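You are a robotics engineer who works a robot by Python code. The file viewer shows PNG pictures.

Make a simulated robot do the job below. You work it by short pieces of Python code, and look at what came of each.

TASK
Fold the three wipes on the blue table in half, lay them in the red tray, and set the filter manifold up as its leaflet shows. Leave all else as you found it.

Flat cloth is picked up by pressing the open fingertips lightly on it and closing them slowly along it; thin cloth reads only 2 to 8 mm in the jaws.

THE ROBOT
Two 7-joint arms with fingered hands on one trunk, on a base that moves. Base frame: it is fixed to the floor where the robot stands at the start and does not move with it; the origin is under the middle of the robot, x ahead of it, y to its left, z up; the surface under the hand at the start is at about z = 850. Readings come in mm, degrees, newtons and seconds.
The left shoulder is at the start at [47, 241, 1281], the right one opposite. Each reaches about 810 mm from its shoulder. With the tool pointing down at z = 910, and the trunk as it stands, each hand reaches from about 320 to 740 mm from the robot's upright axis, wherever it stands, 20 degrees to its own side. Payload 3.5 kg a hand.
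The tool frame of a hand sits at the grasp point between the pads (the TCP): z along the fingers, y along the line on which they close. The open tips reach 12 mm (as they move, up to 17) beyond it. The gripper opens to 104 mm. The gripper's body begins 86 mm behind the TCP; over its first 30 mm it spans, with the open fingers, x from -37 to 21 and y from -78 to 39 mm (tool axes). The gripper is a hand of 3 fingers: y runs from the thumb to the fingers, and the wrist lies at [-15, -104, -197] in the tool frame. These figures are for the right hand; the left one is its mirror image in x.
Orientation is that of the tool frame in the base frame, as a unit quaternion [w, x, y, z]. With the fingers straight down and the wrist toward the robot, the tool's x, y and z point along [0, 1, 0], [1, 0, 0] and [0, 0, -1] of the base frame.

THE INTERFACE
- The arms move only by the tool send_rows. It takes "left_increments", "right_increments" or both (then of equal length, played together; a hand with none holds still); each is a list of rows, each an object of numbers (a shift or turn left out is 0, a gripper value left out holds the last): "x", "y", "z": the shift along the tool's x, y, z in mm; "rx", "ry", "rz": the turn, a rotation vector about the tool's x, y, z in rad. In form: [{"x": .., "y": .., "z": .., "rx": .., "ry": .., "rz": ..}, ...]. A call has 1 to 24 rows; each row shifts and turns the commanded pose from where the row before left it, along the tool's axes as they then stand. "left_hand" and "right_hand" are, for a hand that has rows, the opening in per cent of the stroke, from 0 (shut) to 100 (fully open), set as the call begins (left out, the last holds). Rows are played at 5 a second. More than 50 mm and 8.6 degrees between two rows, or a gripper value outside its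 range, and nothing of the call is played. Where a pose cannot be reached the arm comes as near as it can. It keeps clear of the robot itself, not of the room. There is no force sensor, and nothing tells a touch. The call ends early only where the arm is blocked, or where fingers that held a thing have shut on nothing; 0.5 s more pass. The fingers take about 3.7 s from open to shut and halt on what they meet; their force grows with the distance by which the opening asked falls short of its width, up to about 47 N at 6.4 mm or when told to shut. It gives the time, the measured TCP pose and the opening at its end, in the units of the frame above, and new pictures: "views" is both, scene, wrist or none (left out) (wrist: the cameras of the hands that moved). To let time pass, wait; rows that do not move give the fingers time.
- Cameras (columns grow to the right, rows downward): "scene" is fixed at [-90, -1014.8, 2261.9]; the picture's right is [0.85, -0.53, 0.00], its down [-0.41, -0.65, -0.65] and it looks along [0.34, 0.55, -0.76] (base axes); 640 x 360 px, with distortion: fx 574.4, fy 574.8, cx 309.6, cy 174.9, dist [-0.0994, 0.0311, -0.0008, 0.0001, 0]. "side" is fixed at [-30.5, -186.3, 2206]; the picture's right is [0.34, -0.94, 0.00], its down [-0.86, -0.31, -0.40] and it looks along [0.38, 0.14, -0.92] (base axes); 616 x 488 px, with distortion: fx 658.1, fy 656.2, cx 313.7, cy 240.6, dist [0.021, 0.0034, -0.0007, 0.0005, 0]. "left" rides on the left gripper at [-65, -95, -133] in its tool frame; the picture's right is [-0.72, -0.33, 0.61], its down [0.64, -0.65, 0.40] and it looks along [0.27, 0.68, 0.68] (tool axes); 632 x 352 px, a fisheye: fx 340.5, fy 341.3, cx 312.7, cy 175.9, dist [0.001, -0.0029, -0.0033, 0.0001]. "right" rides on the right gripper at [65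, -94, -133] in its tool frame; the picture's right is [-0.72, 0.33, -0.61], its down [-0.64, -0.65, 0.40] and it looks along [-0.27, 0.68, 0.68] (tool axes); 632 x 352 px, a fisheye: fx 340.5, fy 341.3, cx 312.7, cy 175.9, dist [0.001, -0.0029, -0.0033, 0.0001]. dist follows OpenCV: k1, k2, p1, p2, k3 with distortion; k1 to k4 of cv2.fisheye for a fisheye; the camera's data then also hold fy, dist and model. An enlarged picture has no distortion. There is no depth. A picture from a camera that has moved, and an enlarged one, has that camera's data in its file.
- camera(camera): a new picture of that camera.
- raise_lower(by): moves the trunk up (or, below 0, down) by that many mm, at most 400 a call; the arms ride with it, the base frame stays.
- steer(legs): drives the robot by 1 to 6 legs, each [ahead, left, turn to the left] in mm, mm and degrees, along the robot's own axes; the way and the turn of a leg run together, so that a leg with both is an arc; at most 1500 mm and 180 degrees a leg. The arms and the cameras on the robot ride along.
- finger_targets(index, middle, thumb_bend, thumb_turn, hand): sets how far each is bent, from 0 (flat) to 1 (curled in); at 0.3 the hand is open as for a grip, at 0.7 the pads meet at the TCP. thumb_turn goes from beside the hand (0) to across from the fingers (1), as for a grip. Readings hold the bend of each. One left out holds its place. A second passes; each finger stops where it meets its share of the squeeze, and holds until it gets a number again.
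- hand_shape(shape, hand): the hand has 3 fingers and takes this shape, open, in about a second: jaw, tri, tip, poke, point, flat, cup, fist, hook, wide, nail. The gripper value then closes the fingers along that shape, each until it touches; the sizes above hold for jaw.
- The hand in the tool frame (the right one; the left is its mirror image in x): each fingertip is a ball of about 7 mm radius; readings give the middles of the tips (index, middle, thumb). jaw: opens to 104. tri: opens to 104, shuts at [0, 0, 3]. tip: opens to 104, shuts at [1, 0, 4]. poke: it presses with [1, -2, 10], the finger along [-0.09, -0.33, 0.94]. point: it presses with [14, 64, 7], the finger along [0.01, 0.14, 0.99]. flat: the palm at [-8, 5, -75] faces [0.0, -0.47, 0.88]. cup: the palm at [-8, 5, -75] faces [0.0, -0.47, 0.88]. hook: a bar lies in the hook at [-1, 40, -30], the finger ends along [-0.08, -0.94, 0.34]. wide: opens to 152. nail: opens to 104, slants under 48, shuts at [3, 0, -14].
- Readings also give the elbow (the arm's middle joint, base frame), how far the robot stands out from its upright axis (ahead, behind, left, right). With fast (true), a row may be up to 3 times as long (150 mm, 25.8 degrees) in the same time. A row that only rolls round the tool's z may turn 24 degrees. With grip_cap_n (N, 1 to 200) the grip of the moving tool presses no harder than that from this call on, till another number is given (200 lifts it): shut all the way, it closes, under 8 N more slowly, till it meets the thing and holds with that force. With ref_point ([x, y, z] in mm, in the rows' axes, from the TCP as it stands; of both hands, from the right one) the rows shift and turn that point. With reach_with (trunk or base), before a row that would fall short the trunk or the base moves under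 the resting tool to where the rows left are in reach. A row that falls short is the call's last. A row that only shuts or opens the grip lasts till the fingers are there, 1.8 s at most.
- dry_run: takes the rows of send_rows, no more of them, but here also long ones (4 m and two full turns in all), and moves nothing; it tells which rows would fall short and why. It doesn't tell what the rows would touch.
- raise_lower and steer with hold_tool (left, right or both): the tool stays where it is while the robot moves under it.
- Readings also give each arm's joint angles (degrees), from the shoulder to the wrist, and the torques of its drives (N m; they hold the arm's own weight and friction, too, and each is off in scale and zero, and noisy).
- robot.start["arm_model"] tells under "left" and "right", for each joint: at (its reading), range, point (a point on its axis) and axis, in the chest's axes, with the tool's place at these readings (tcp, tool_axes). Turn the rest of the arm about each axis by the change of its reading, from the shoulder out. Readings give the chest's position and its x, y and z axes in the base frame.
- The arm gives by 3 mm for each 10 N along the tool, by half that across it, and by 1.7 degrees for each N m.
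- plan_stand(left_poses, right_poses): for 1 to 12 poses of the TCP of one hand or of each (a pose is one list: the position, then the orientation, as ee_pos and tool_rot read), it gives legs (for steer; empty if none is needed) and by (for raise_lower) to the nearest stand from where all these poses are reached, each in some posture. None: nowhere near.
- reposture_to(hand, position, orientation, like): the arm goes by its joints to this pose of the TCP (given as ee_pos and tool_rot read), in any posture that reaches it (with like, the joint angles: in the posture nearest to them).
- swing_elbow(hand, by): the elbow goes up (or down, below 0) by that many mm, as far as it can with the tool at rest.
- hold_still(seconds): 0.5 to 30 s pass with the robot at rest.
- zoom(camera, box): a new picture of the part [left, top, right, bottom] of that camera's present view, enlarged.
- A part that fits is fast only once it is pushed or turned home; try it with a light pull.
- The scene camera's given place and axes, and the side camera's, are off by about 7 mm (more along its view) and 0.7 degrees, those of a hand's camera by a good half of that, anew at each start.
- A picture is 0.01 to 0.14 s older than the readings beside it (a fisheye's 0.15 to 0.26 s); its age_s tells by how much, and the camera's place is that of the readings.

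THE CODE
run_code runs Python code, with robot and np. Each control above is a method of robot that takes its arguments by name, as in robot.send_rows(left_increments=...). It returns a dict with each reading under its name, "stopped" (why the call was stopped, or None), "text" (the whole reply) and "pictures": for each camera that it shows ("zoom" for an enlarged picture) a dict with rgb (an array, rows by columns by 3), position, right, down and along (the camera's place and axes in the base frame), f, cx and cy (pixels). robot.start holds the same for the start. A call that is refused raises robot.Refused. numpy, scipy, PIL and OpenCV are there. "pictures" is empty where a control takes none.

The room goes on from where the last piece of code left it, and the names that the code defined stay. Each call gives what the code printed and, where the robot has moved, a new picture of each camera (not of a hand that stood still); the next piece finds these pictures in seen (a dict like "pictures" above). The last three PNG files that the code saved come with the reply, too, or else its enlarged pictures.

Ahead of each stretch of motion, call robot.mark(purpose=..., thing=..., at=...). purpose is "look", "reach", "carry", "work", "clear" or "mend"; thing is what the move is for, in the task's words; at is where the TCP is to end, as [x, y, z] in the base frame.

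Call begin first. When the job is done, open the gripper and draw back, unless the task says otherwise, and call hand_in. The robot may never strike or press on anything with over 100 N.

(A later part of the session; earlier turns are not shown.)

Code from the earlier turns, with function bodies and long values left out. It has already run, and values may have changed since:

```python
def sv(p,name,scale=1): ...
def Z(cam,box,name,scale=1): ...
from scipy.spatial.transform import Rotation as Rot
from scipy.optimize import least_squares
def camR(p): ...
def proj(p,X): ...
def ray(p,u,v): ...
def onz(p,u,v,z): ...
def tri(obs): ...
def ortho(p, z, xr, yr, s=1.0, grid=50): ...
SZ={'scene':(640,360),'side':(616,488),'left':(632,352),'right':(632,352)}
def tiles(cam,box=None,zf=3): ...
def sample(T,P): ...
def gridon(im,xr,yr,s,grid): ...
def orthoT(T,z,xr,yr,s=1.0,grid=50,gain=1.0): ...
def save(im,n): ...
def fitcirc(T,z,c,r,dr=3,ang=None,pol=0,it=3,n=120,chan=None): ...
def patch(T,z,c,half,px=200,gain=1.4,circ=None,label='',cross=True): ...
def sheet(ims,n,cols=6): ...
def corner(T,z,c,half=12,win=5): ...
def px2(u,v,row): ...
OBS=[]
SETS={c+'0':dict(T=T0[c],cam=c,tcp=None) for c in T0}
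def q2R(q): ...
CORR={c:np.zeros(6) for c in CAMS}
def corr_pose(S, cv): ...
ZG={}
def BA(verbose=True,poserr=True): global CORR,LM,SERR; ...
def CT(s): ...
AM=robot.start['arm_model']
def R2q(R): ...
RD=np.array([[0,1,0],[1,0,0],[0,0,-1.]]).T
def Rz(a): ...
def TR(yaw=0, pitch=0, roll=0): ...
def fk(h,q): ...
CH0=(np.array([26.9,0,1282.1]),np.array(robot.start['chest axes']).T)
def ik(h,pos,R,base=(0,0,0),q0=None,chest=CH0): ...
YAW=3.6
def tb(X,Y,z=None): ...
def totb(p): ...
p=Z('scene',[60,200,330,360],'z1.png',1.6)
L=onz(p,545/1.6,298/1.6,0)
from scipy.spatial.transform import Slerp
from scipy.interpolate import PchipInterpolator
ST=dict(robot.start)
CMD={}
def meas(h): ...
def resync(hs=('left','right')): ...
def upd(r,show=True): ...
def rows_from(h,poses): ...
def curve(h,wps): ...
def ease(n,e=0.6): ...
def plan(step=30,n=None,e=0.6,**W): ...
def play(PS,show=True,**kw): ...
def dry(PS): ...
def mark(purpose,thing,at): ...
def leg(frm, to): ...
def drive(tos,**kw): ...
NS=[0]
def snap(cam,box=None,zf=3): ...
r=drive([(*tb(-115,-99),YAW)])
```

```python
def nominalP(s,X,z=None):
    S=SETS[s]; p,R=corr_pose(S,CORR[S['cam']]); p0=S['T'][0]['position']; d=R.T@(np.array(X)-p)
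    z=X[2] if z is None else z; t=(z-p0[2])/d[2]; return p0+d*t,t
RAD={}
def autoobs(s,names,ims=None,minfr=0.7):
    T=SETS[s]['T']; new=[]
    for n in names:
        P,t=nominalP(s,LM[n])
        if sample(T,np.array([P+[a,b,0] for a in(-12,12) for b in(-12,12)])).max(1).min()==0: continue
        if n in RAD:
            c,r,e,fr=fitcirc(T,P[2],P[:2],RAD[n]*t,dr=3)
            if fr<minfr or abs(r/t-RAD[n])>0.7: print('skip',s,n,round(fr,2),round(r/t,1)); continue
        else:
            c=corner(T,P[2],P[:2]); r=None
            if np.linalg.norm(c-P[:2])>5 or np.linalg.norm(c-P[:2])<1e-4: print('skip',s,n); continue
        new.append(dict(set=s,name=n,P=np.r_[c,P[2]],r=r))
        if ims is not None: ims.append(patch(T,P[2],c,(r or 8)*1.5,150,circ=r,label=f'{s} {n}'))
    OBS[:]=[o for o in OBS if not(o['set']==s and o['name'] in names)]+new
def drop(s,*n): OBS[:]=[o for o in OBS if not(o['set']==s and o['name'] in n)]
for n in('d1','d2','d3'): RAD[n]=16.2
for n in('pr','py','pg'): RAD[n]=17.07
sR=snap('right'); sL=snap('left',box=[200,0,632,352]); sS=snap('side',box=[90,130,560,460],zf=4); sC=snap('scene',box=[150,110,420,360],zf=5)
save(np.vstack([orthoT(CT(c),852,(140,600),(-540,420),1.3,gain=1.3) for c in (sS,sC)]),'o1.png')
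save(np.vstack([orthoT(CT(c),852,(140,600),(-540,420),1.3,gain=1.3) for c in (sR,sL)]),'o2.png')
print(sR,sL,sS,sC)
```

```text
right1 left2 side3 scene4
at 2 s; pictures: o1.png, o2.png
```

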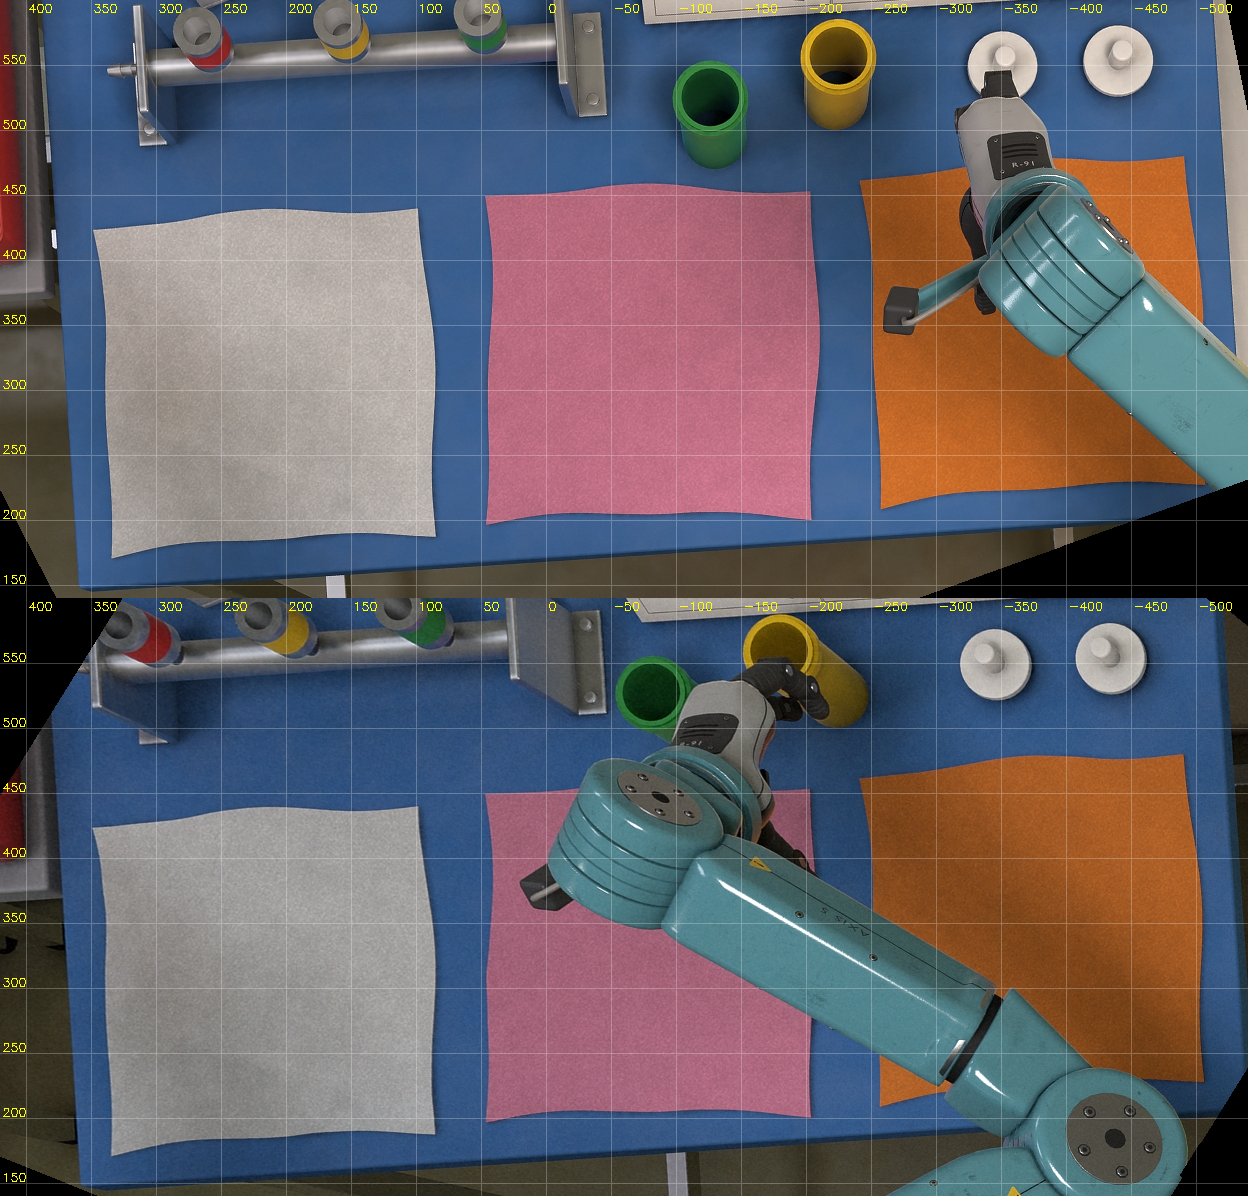

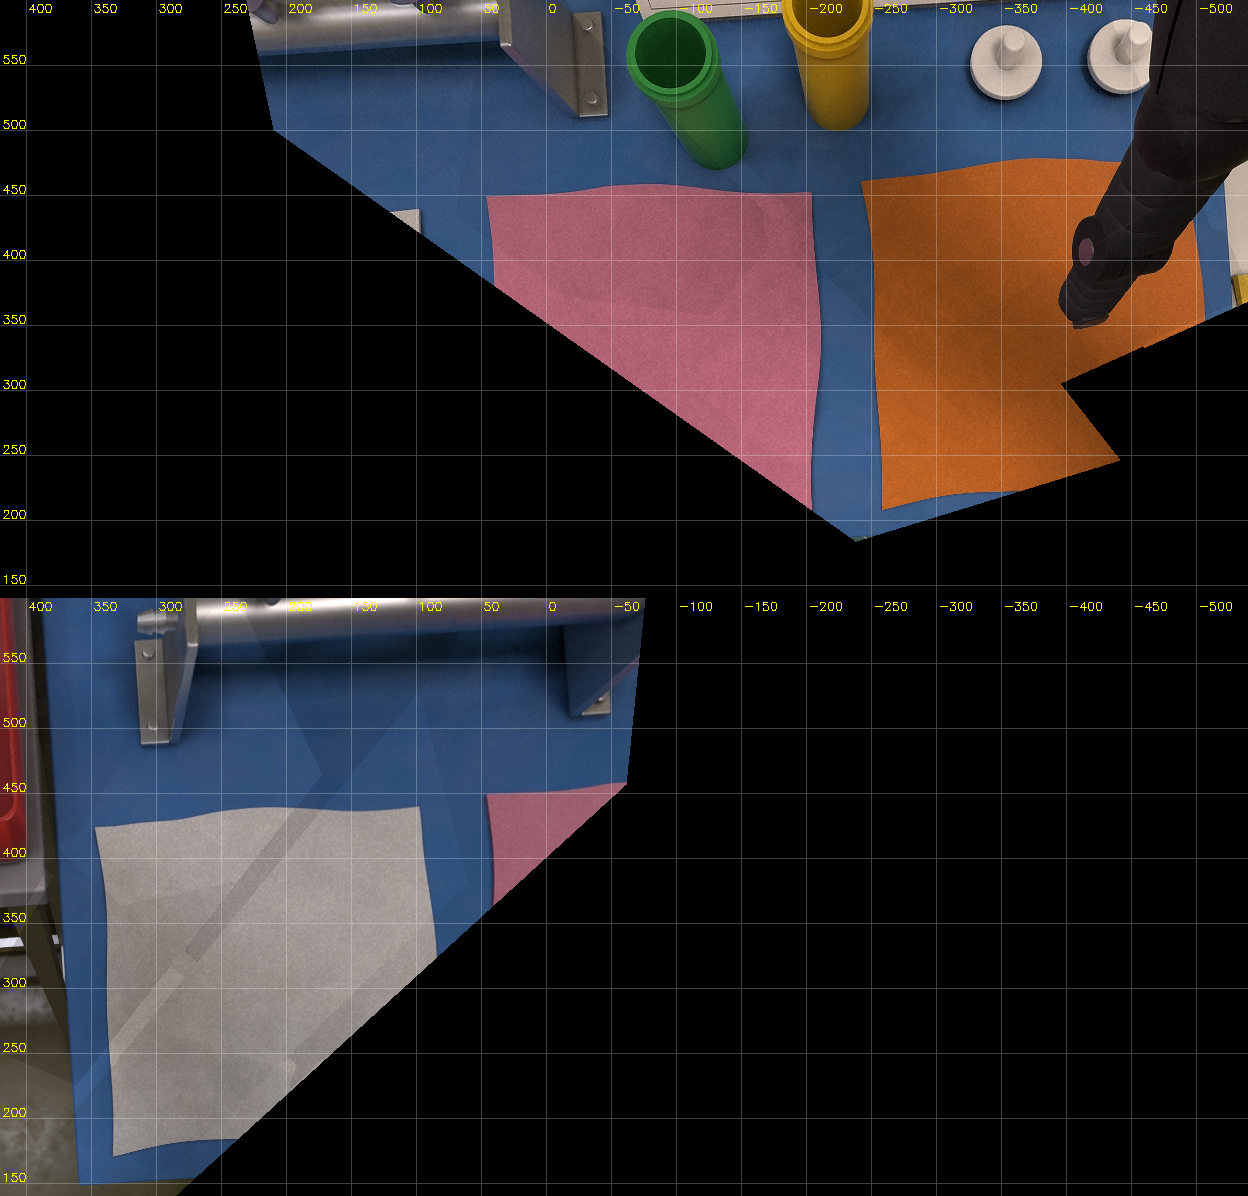

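```python
for n,c in dict(gNL=(171,334),gNR=(188,85),pNL=(197,46),pNR=(200,-204),oNL=(209,-257),oNR=(228,-506)).items(): LM[n]=np.array([*c,852.5]); ZG[n]='cloth'
ims=[]
far=['gFL','gFR','pFL','pFR','oFL','oFR']
autoobs(sS,['gNL','gNR','pNL','pNR','oNL'],ims); autoobs(sC,['gNL','gNR','pNL','pNR','oNL','oNR','mfR'],ims)
autoobs(sR,['pFL','pFR','oFL','oNL','mfR','gFR','d2','d3','pg','d1','py','lfL'],ims); autoobs(sL,['gFL','gFR','gNL','pFL','mfL','d1','d2','d3','pr','py','tFL'],ims)
sheet(ims,'o1.png',9)
# funnel rims and lids, first look
pp=[]
def P600(u,v,row): return (600-(v-598*row)/1.3,420-u/1.3)
def tri2(lst,z=852):
    A=np.zeros((3,3)); b=np.zeros(3)
    for s,c in lst:
        p=CT(s)[0]['position']; d=np.r_[c,z]-p; d/=np.linalg.norm(d); M=np.eye(3)-np.outer(d,d); A+=M; b+=M@p
    return np.linalg.solve(A,b)
print('green',tri2([(sS,P600(710,98,0)),(sC,P600(651,691,1)),(sR,P600(670,53,0))]))
print('yellow',tri2([(sS,P600(838,55,0)),(sC,P600(779,649,1))]))
print('lidA',tri2([(sC,P600(996,664,1)),(sR,P600(1006,62,0))]),'knob',tri2([(sC,P600(986,653,1)),(sR,P600(1013,38,0))]))
BA()
```

```text
green [ 495.69074536 -129.43521322  924.91790256]
yellow [ 526.64956576 -222.46745311  924.99432225]
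lidA [ 544.66593236 -350.79330788  861.40066628] knob [ 546.24015918 -350.60802632  878.20349314]
side [4.  1.3 0.4] [ 0.1   0.08 -0.03]
scene [-2.7 -2.1  6. ] [-0.16 -0.3   0.03]
left [-0.6 -1.  -0.6] [-0.08  0.41  0.14]
right [0.3 1.6 2.6] [ 0.02  0.03 -0.23]
d1 [635.2 243.2 903. ] [2.6 2.3 2.7]
d2 [665.2 168.6 903. ] [2.6 2.3 2.8]
d3 [695.1  94.  903.2] [2.6 2.2 2.8]
gFL [424.2 348.6 851.1] [2.5 2.3 2.7]
gFR [440.7  98.5 851. ] [2.4 2.1 2.7]
gNL [170.8 334.2 851. ] [2.5 2.3 2.7]
gNR [187.8  84.6 851. ] [2.3 2.1 2.7]
lfL [580.7 -76.8 855.8] [2.7 2.1 3.1]
lfR [ 608.7 -497.8  854.9] [2.9 2.5 3.4]
mfL [488.7 313.1 851. ] [2.6 2.3 2.8]
mfR [512.8 -47.1 851.3] [2.5 2.1 3. ]
oFL [ 462.4 -241.6  851. ] [2.4 2.  2.7]
oFR [ 481.5 -491.7  851. ] [2.6 2.4 2.7]
oNL [ 209.2 -258.1  851. ] [2.3 2.  2.7]
oNR [ 228.6 -507.9  851. ] [2.6 2.3 2.7]
pFL [450.3  46.6 850.9] [2.4 2.1 2.7]
pFR [ 454.1 -203.7  851. ] [2.4 2.  2.7]
pNL [197.1  45.8 851. ] [2.3 2.  2.7]
pNR [ 200.9 -204.8  851. ] [2.3 2.  2.7]
pg [547.2  35.5 949.4] [2.3 2.  2.6]
pr [533.7 235.9 949.3] [2.4 2.2 2.6]
py [540.4 135.6 949.5] [2.4 2.1 2.6]
tFL [758.4 400.7 846.4] [3.1 2.7 3.1]
{'cloth': np.float64(851.01), 'disc': np.float64(903.08), 'port': np.float64(949.43)} {'disc': np.float64(16.24), 'port': np.float64(17.11)}
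worst [] rms 0.10535045300670495
at 2 s; pictures: o1.png
```

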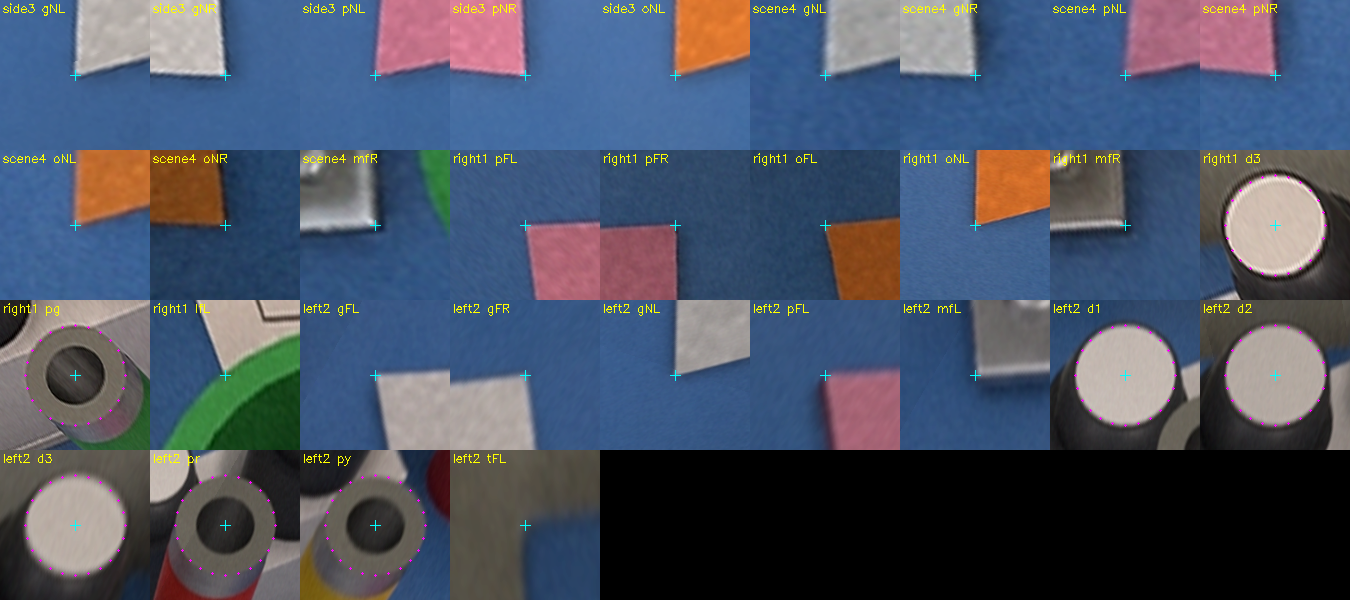

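```python
drop(sR,'lfL')
def wipe(k):
    FL,FR,NL,NR=[LM[k+c][:2] for c in('FL','FR','NL','NR')]
    c=(FL+FR+NL+NR)/4; v=(FL+NL-FR-NR); yaw=np.degrees(np.arctan2(-v[0],v[1]))
    B=Rz(yaw)[:2,:2]
    return dict(c=c,yaw=yaw,left=c+B@[2.5,96],right=c+B@[2.0,-104])
WP={k:wipe(k) for k in 'gpo'}; print(WP)
w=WP['p']; R=TR(w['yaw'])
PS=plan(step=32,left=[([315,150,975],TR(2)),([*w['left'],900],R)],right=[([335,-200,960],TR(1.5)),([*w['right'],900],R)])
dry(PS)
```

```text
{'g': {'c': array([305.87156705, 216.50961717]), 'yaw': np.float64(3.835595646440278), 'left': array([301.94416415, 312.46182146]), 'right': array([314.82404068, 112.8763541 ])}, 'p': {'c': array([325.61564713, -79.02352334]), 'yaw': np.float64(0.8763335162400521), 'left': array([326.64710106,  17.00348381]), 'right': array([ 329.20602132, -182.98077039])}, 'o': {'c': array([ 345.4206943 , -374.81722615]), 'yaw': np.float64(4.40529443765382), 'left': array([ 340.53943701, -278.90881501]), 'right': array([ 355.40314634, -478.35635233])}}
every row is in reach
left fingertips at the last pose, as now bent (base frame): [[385.0, 12.0, 897.0], [386.0, 29.0, 896.0], [268.0, 16.0, 898.0]]
right fingertips at the last pose, as now bent (base frame): [[387.0, -175.0, 897.0], [389.0, -192.0, 896.0], [271.0, -183.0, 898.0]]
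at 2 s; pictures: scene, side
```

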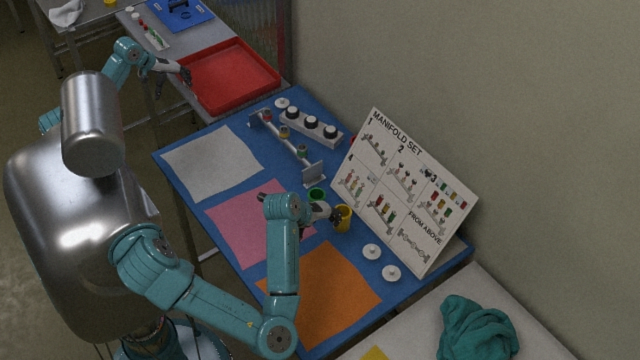

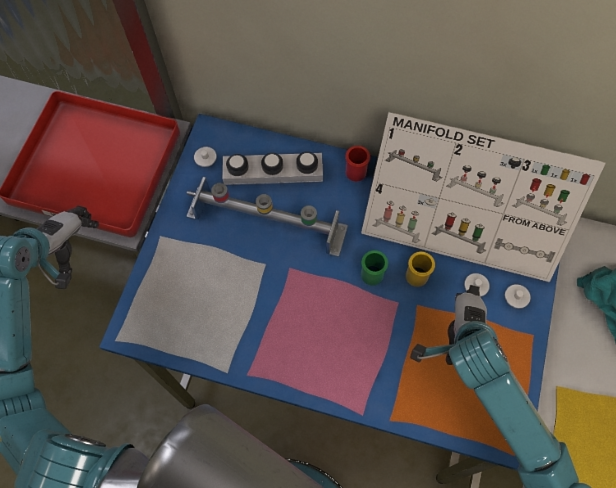

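```python
PS=plan(step=32,left=[([315,150,970],TR(2)),([*w['left'],885],R)],right=[([335,-200,950],TR(1.5)),([*w['right'],885],R)])
mark('reach','pink wipe',[*w['right'],860])
r=play(PS,left_hand=55,right_hand=55)
for h in('left','right'): print(r[h+'_fingertips'],r[h+'_bend'],r[h+'_joint angles'],r[h+'_joint torques'],r[h+'_elbow'])
```

```text
left [326.2  16.7 884.8] err [-0.4 -0.3 -0.2] [0.2 0.3 0. ] w 57.8
right [ 329.1 -182.4  884.5] err [-0.1  0.6 -0.5] [-0.2 -0.   0. ] w 55.4
t 4.8 base [-105.8, -105.0, 3.7] chest [-80.5, -102.9, 1282.4]
[[-5.8, 35.5, 4.6], [11.2, 36.5, 3.8], [0.3, -35.9, 3.5]] [0.48, 0.48, 0.48, 1.0] [18.1, 12.7, -37.9, 111.2, -3.3, -84.6, 37.2] [7.71, -0.67, 2.9, 4.62, -0.24, 0.46, -0.12] [12.0, 194.0, 997.0]
[[6.0, 36.4, 3.6], [-10.1, 35.0, 3.1], [-1.0, -35.9, 3.2]] [0.48, 0.48, 0.51, 1.0] [28.6, 25.6, -54.4, 114.2, 2.9, -87.7, 60.4] [9.19, 0.37, 3.44, 3.83, -0.45, 0.34, -0.06] [95.0, -441.0, 1031.0]
at 5 s; pictures: scene, right, left, side
```

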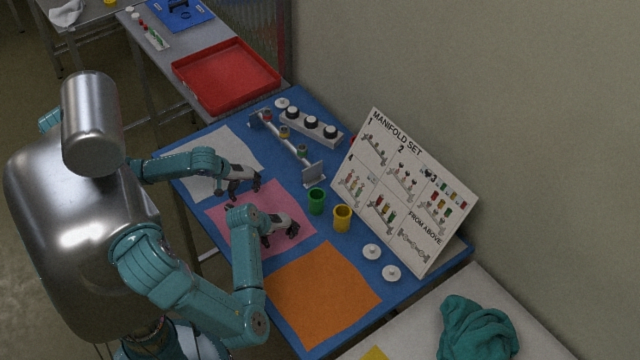

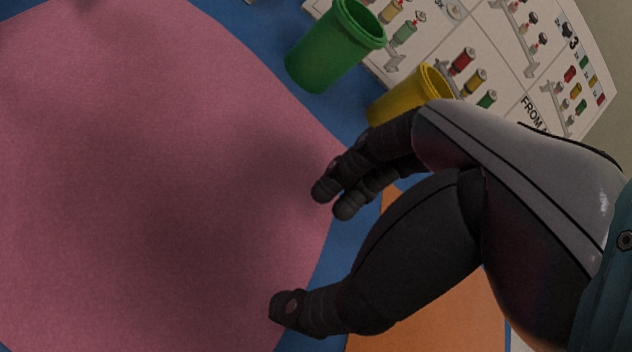

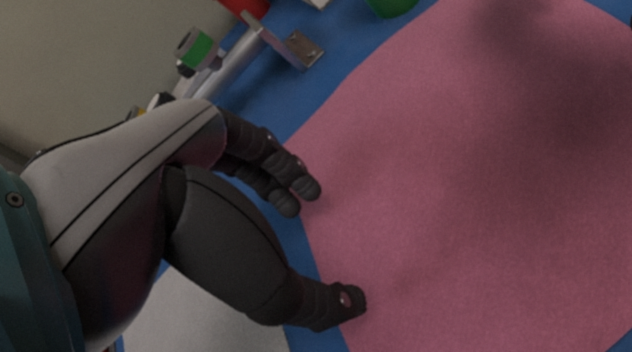

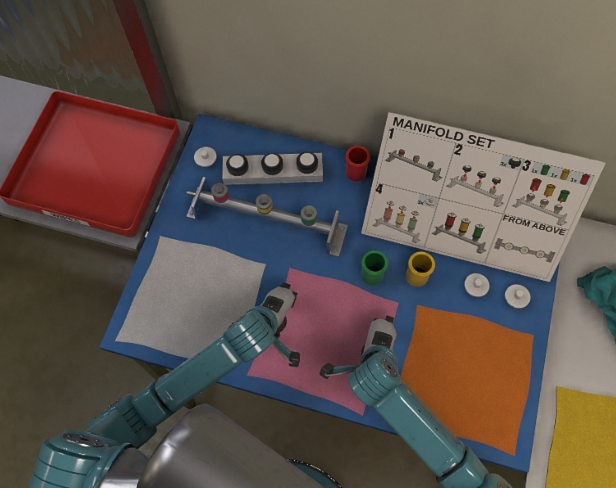

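```python
sR=snap('right',box=[0,0,560,352]); sL=snap('left',box=[100,0,632,352])
ims=[]
autoobs(sR,['pFL','mfR','gFR','oFL'],ims); autoobs(sL,['pFR','mfR','oFL','pFL'],ims)
sheet(ims,'o1.png',8)
mark('reach','pink wipe',[*w['right'],860])
PS=plan(n=4,left=[([*w['left'],860],R)],right=[([*w['right'],860],R)])
r=play(PS)
for h in('left','right'): print(r[h+'_fingertips'],r[h+'_bend'],r[h+'_joint angles'],r[h+'_joint torques'],r[h+'_elbow'])
```

```text
skip right5 gFR
skip right5 oFL
skip left6 oFL
skip left6 pFL
left [327.1  16.5 862.5] err [ 0.5 -0.5  2.5] [-0.1 -0.2  0. ] w 57.8
right [ 329.  -182.6  861.9] err [-0.2  0.4  1.9] [ 0.  -0.2  0. ] w 56.4
t 6.1 base [-105.8, -105.0, 3.7] chest [-81.3, -103.1, 1282.8]
[[-5.8, 35.5, 4.6], [11.2, 36.5, 3.8], [0.3, -35.9, 3.5]] [0.48, 0.48, 0.48, 1.0] [16.5, 12.9, -38.3, 107.9, -4.5, -79.4, 38.1] [4.55, 0.16, 2.26, 3.58, 0.07, -0.1, -0.23] [4.0, 193.9, 995.0]
[[6.0, 36.4, 3.6], [-10.1, 35.0, 3.1], [-1.0, -35.9, 3.2]] [0.48, 0.48, 0.49, 1.0] [27.7, 25.8, -56.1, 110.8, 1.5, -83.5, 62.0] [7.19, 0.68, 2.83, 3.46, -0.12, 0.1, -0.1] [90.0, -443.0, 1029.0]
at 6 s; pictures: scene, right, left, side, o1.png
```

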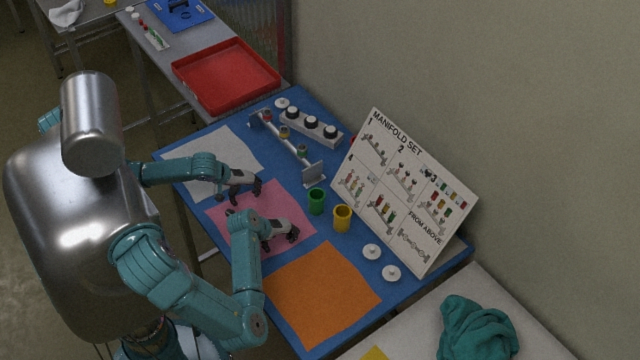

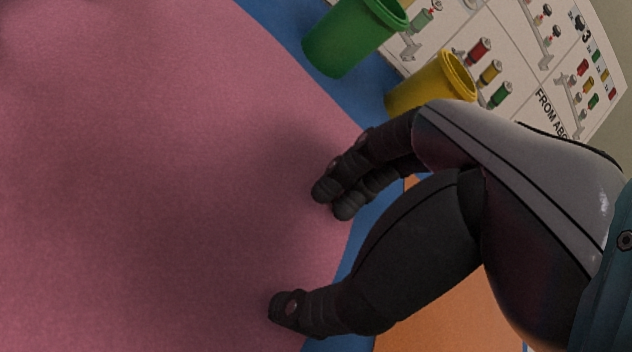

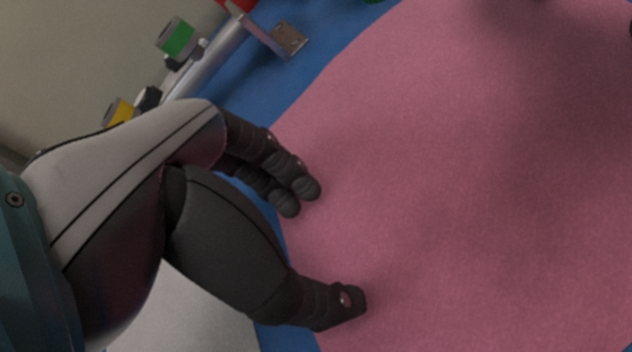

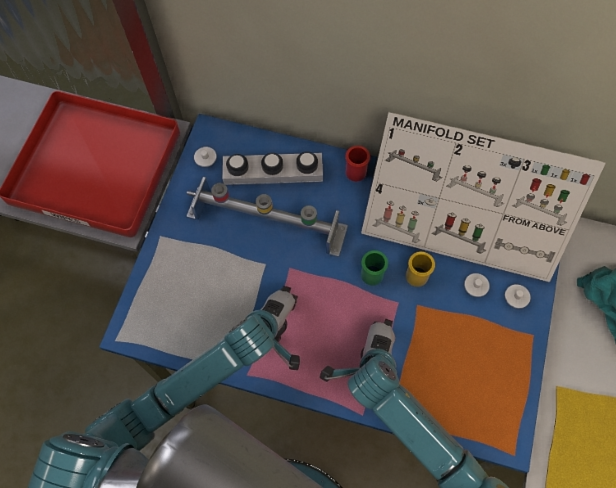

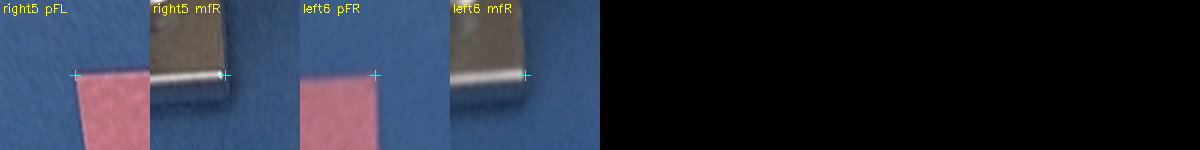

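```python
drop(sR,'mfR'); drop(sL,'mfR')
def hold(hs,n): return {h:[CMD[h]]*n for h in hs}
mark('work','pink wipe',[*w['right'],860])
r=play(hold(('left','right'),11),left_hand=0,right_hand=0,grip_cap_n=25)
for h in('left','right'): print(r[h+'_fingertips'],r[h+'_bend'],r[h+'_joint torques'])
p=Z('side',[230,255,420,420],'z1.png',1.5)
```

```text
left [326.7  17.9 862.5] err [0.1 0.9 2.5] [-0.1 -0.1  0.1] w 6.3
right [ 328.9 -182.8  861.1] err [-0.3  0.2  1.1] [-0.2 -0.1  0.1] w 5.0
t 10.9 base [-105.8, -104.9, 3.7] chest [-81.2, -102.8, 1282.7]
[[-8.5, 12.2, 4.1], [9.8, 7.8, 2.8], [-3.9, -2.4, 0.2]] [0.66, 0.7, 0.69, 1.0] [4.88, -0.85, 1.71, 3.23, 0.22, 0.2, -0.15]
[[4.6, -8.0, 0.5], [-12.0, 15.4, 1.6], [-4.8, 0.8, -1.8]] [0.74, 0.65, 0.69, 1.0] [7.27, 0.81, 2.91, 3.91, 0.09, 0.1, -0.04]
at 11 s; pictures: scene, right, left, side, z1.png
```

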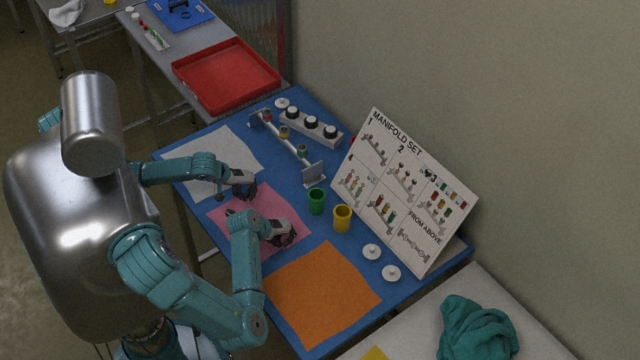

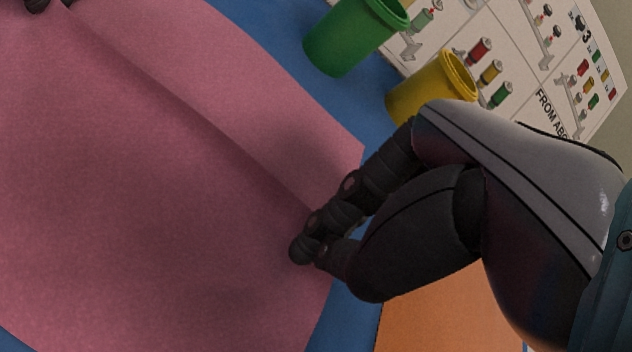

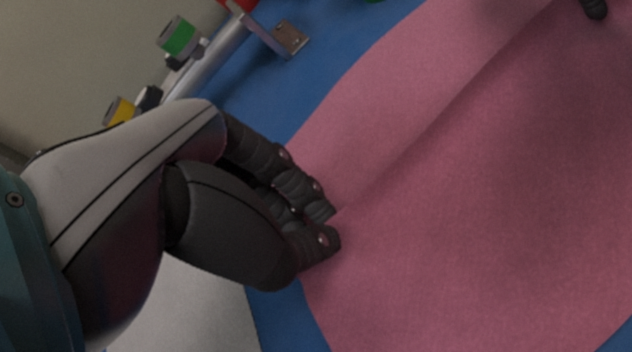

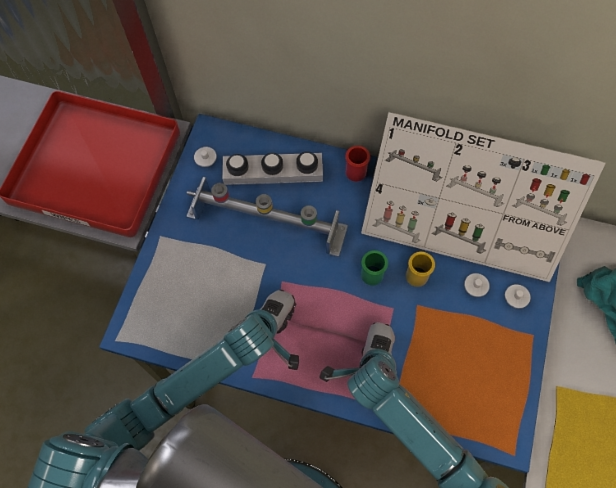

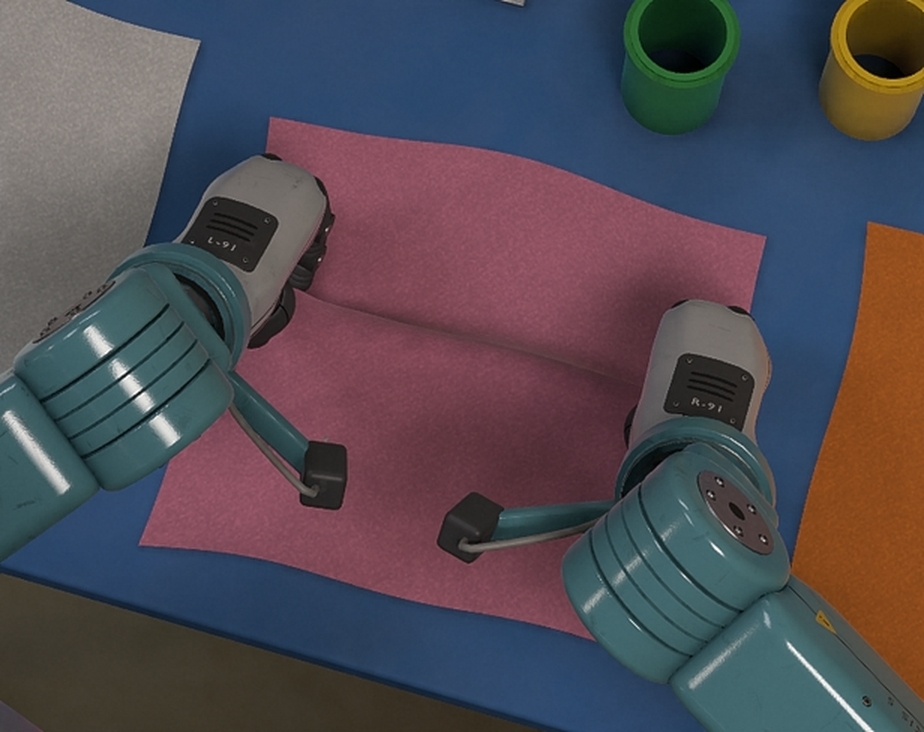

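```python
def zat(cam,X,half,name=None,scale=1.5,gain=1.0):
    p=robot.camera(camera=cam)['pictures'][cam]; uv=proj(p,X)[0]; d=np.linalg.norm(np.array(X)-p['position']); hp=half*p['f']/d
    W,H=SZ[cam]; hw=hp*(W/H if cam in('side','scene') else 1)
    b=[max(0,uv[0]-hw),max(0,uv[1]-hp),min(W,uv[0]+hw),min(H,uv[1]+hp)]
    z=robot.zoom(camera=cam,box=[int(round(v)) for v in b])['pictures']['zoom']
    if name: sv(dict(rgb=np.clip(z['rgb']*gain,0,255).astype(np.uint8)),name,scale)
    return z
s=snap('side',box=[230,255,420,420],zf=3)
save(orthoT(CT(s),851,(170,480),(-240,80),2.5,gain=1.2,grid=25),'o1.png')
zat('right',meas('right')[0],45,'z1.png',1.2,1.8); zat('left',meas('left')[0],45,'z2.png',1.2,1.8);
```

```text
at 11 s; pictures: o1.png, z1.png, z2.png
```

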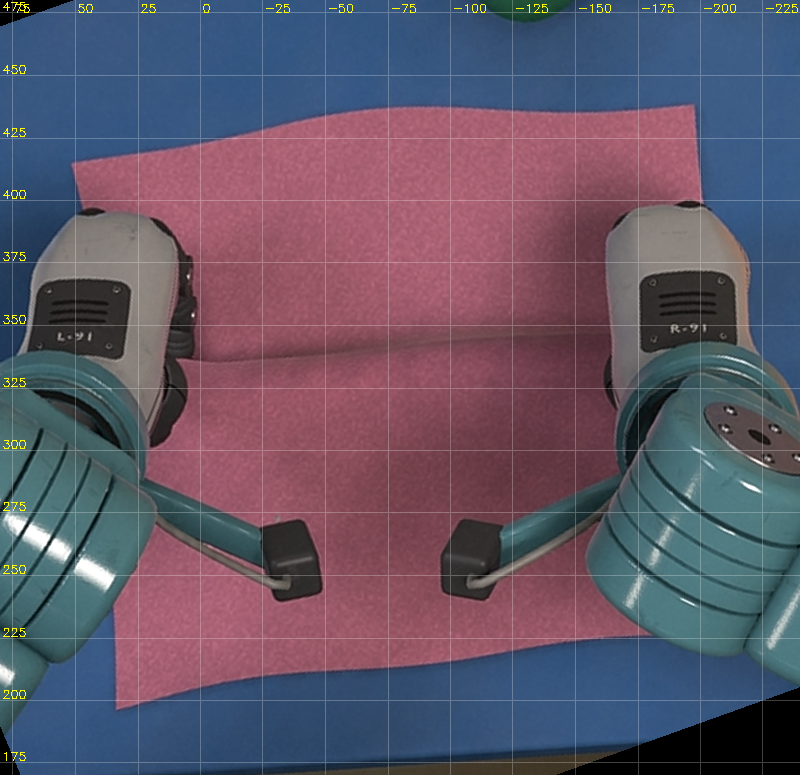

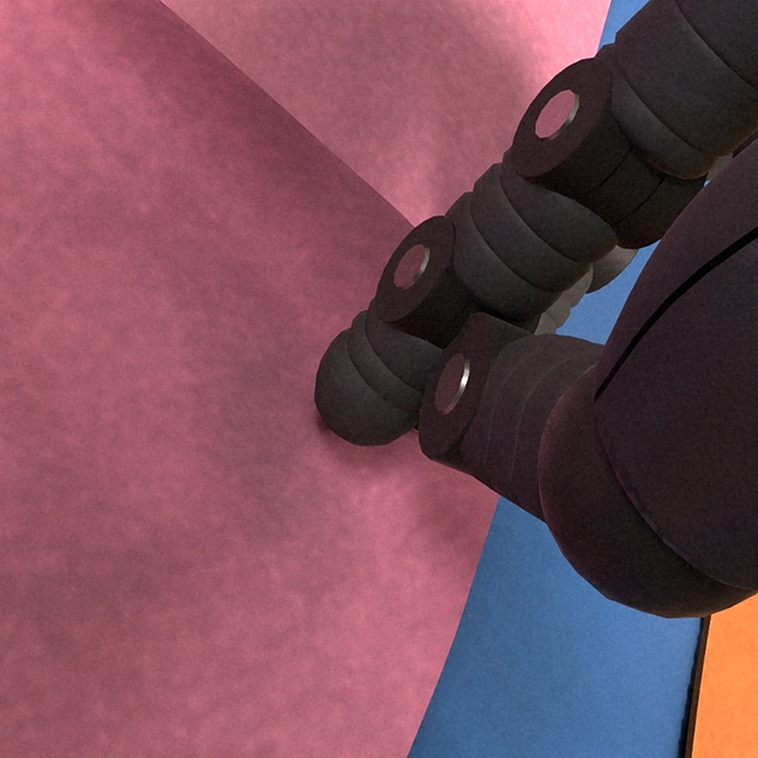

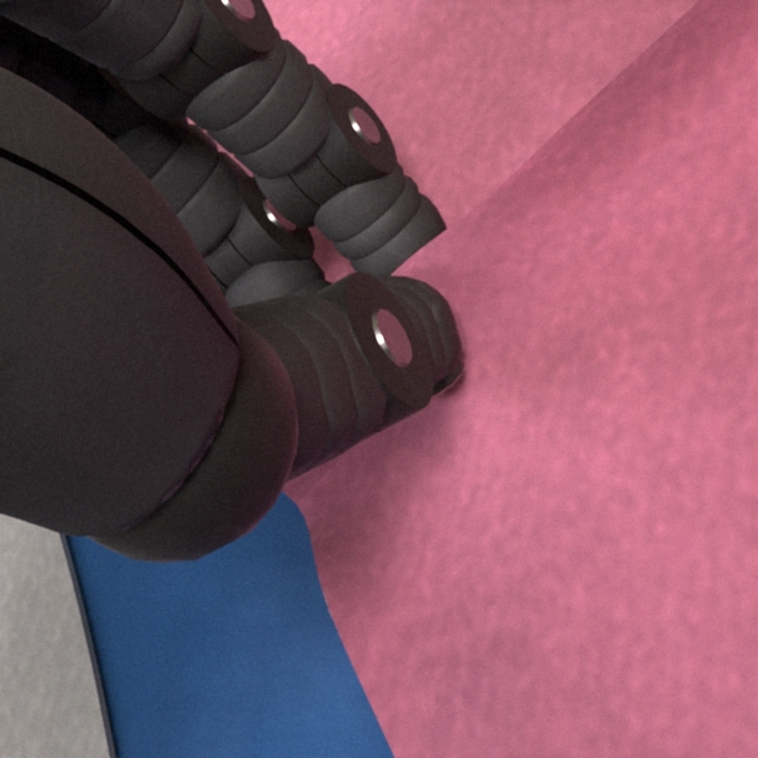

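```python
def up(hs,dz,n,e=0.6): return plan(n=n,e=e,**{h:[(CMD[h][0]+[0,0,dz],CMD[h][1])] for h in hs})
BOTH=('left','right')
mark('work','pink wipe',[*w['right'],1000])
r=play(up(BOTH,40,5))
for h in('left','right'): print(r[h+'_fingertips'],r[h+'_bend'],r[h+'_joint torques'])
zat('right',meas('right')[0],70,'z1.png',1.2,1.8); zat('left',meas('left')[0],70,'z2.png',1.2,1.8);
p=Z('scene',[190,160,330,280],'z3.png',1.5)
```

```text
left [326.2  17.  900.1] err [-0.4 -0.   0.1] [-0.1  0.1  0. ] w 5.9
right [ 329.  -182.5  900. ] err [-0.2  0.5  0. ] [-0.2 -0.   0. ] w 4.6
t 12.3 base [-105.8, -105.0, 3.7] chest [-80.5, -102.9, 1282.6]
[[-8.9, 12.6, 4.5], [10.5, 7.7, 2.4], [-3.9, -2.4, 0.2]] [0.65, 0.7, 0.69, 1.0] [7.91, -1.35, 2.91, 4.97, -0.31, 0.35, -0.19]
[[4.6, -8.0, 0.5], [-12.0, 15.4, 1.6], [-5.0, 1.4, -2.0]] [0.74, 0.65, 0.69, 1.0] [9.24, 0.01, 3.8, 3.76, -0.56, 0.26, -0.06]
at 12 s; pictures: scene, right, left, side, z1.png, z2.png, z3.png
```

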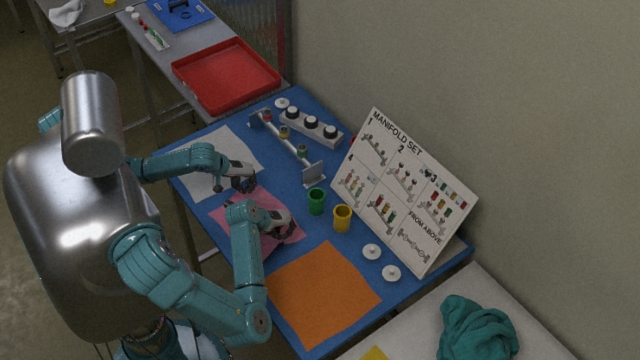

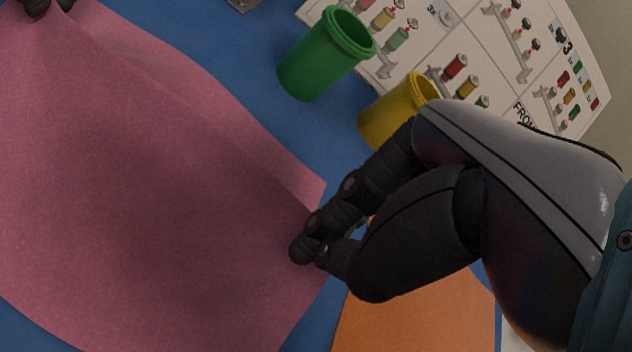

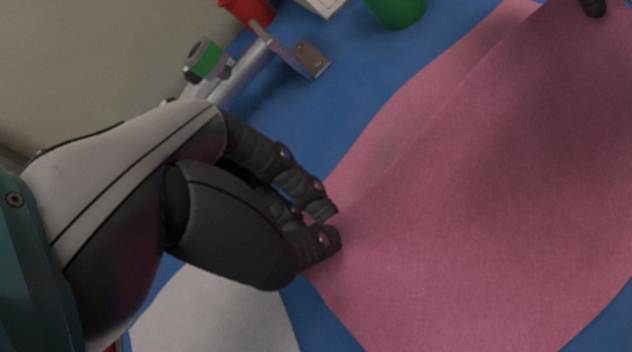

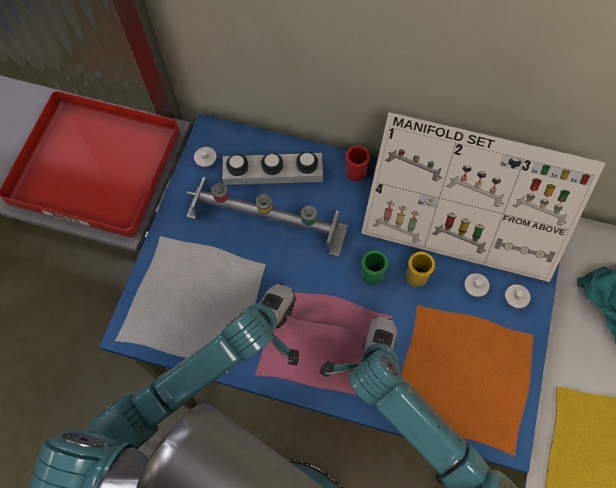

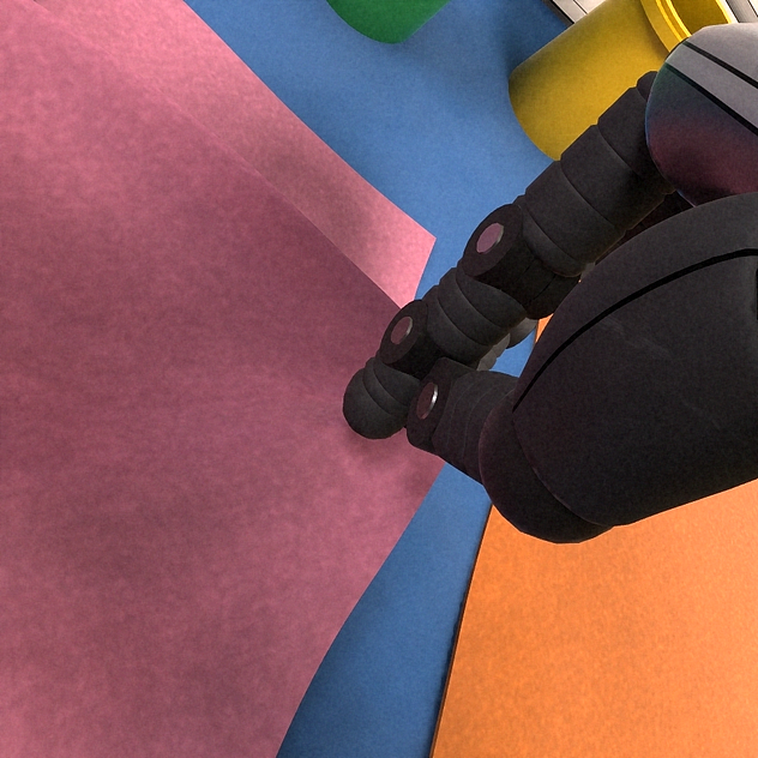

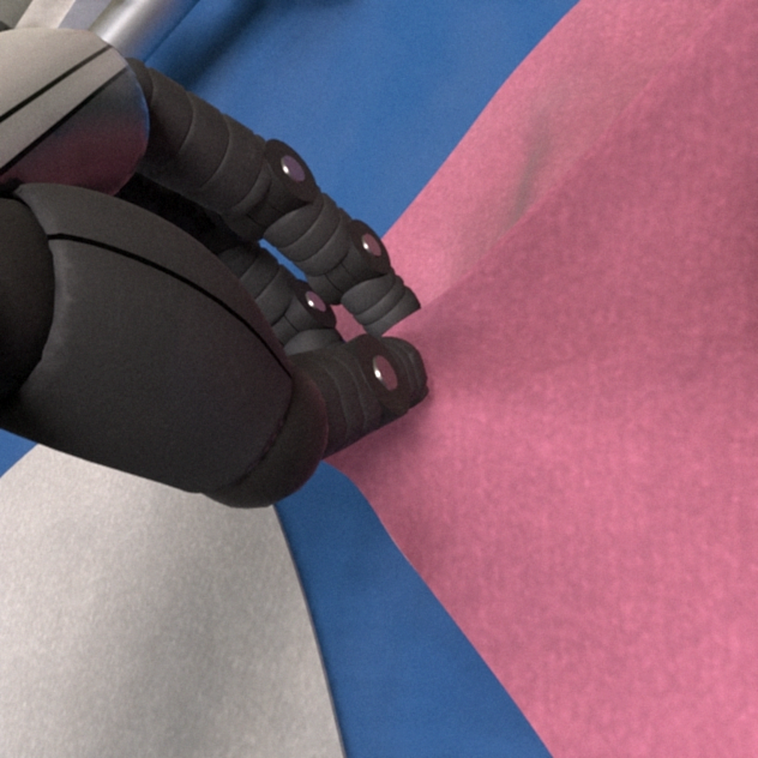

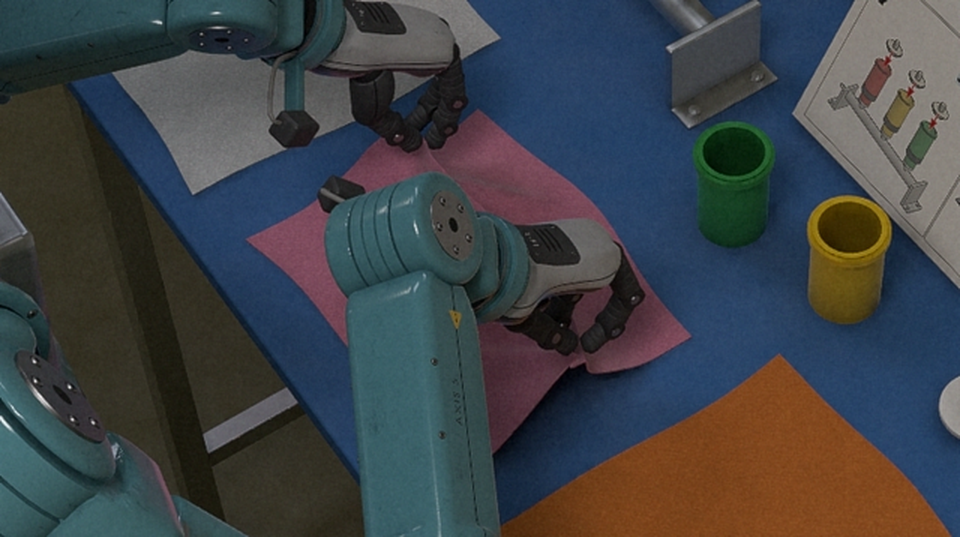

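```python
def pair(c,z,yaw,pitch,half=100):
    v=Rz(yaw)@np.array([0,half,0.]); c=np.array([c[0],c[1],z],float)
    return {'left':(c+v,TR(yaw,pitch)),'right':(c-v,TR(yaw,pitch))}
def pairplan(lst,**kw):
    Q=[pair(*a) for a in lst]; return plan(left=[q['left'] for q in Q],right=[q['right'] for q in Q],**kw)
c=(w['left']+w['right'])/2
PS=pairplan([(c,1015,2.0,8,101)],n=9); 
mark('work','pink wipe',PS['right'][-1][0])
r=play(PS)
for h in('left','right'): print(r[h+'_fingertips'],r[h+'_joint angles'])
p=Z('scene',[180,140,330,280],'z3.png',1.5)
p=Z('side',[230,255,420,420],'z1.png',1.5)
```

```text
left [ 324.1   18.2 1015. ] err [-0.3  0.3  0. ] [-0.2  0.3 -0.1] w 5.9
right [ 331.  -183.4 1015.1] err [-0.5  0.5  0.1] [ 0.1  0.1 -0.1] w 4.6
t 14.5 base [-105.8, -105.0, 3.7] chest [-80.7, -102.9, 1282.6]
[[-8.9, 12.6, 4.5], [10.5, 7.7, 2.4], [-3.9, -2.4, 0.2]] [27.9, 12.8, -38.5, 128.6, -2.4, -103.3, 38.2]
[[4.6, -8.0, 0.5], [-12.0, 15.4, 1.6], [-4.1, 1.3, -2.1]] [38.3, 25.1, -50.8, 130.9, 6.2, -105.4, 57.9]
at 16 s; pictures: scene, right, left, side, z3.png, z1.png
```

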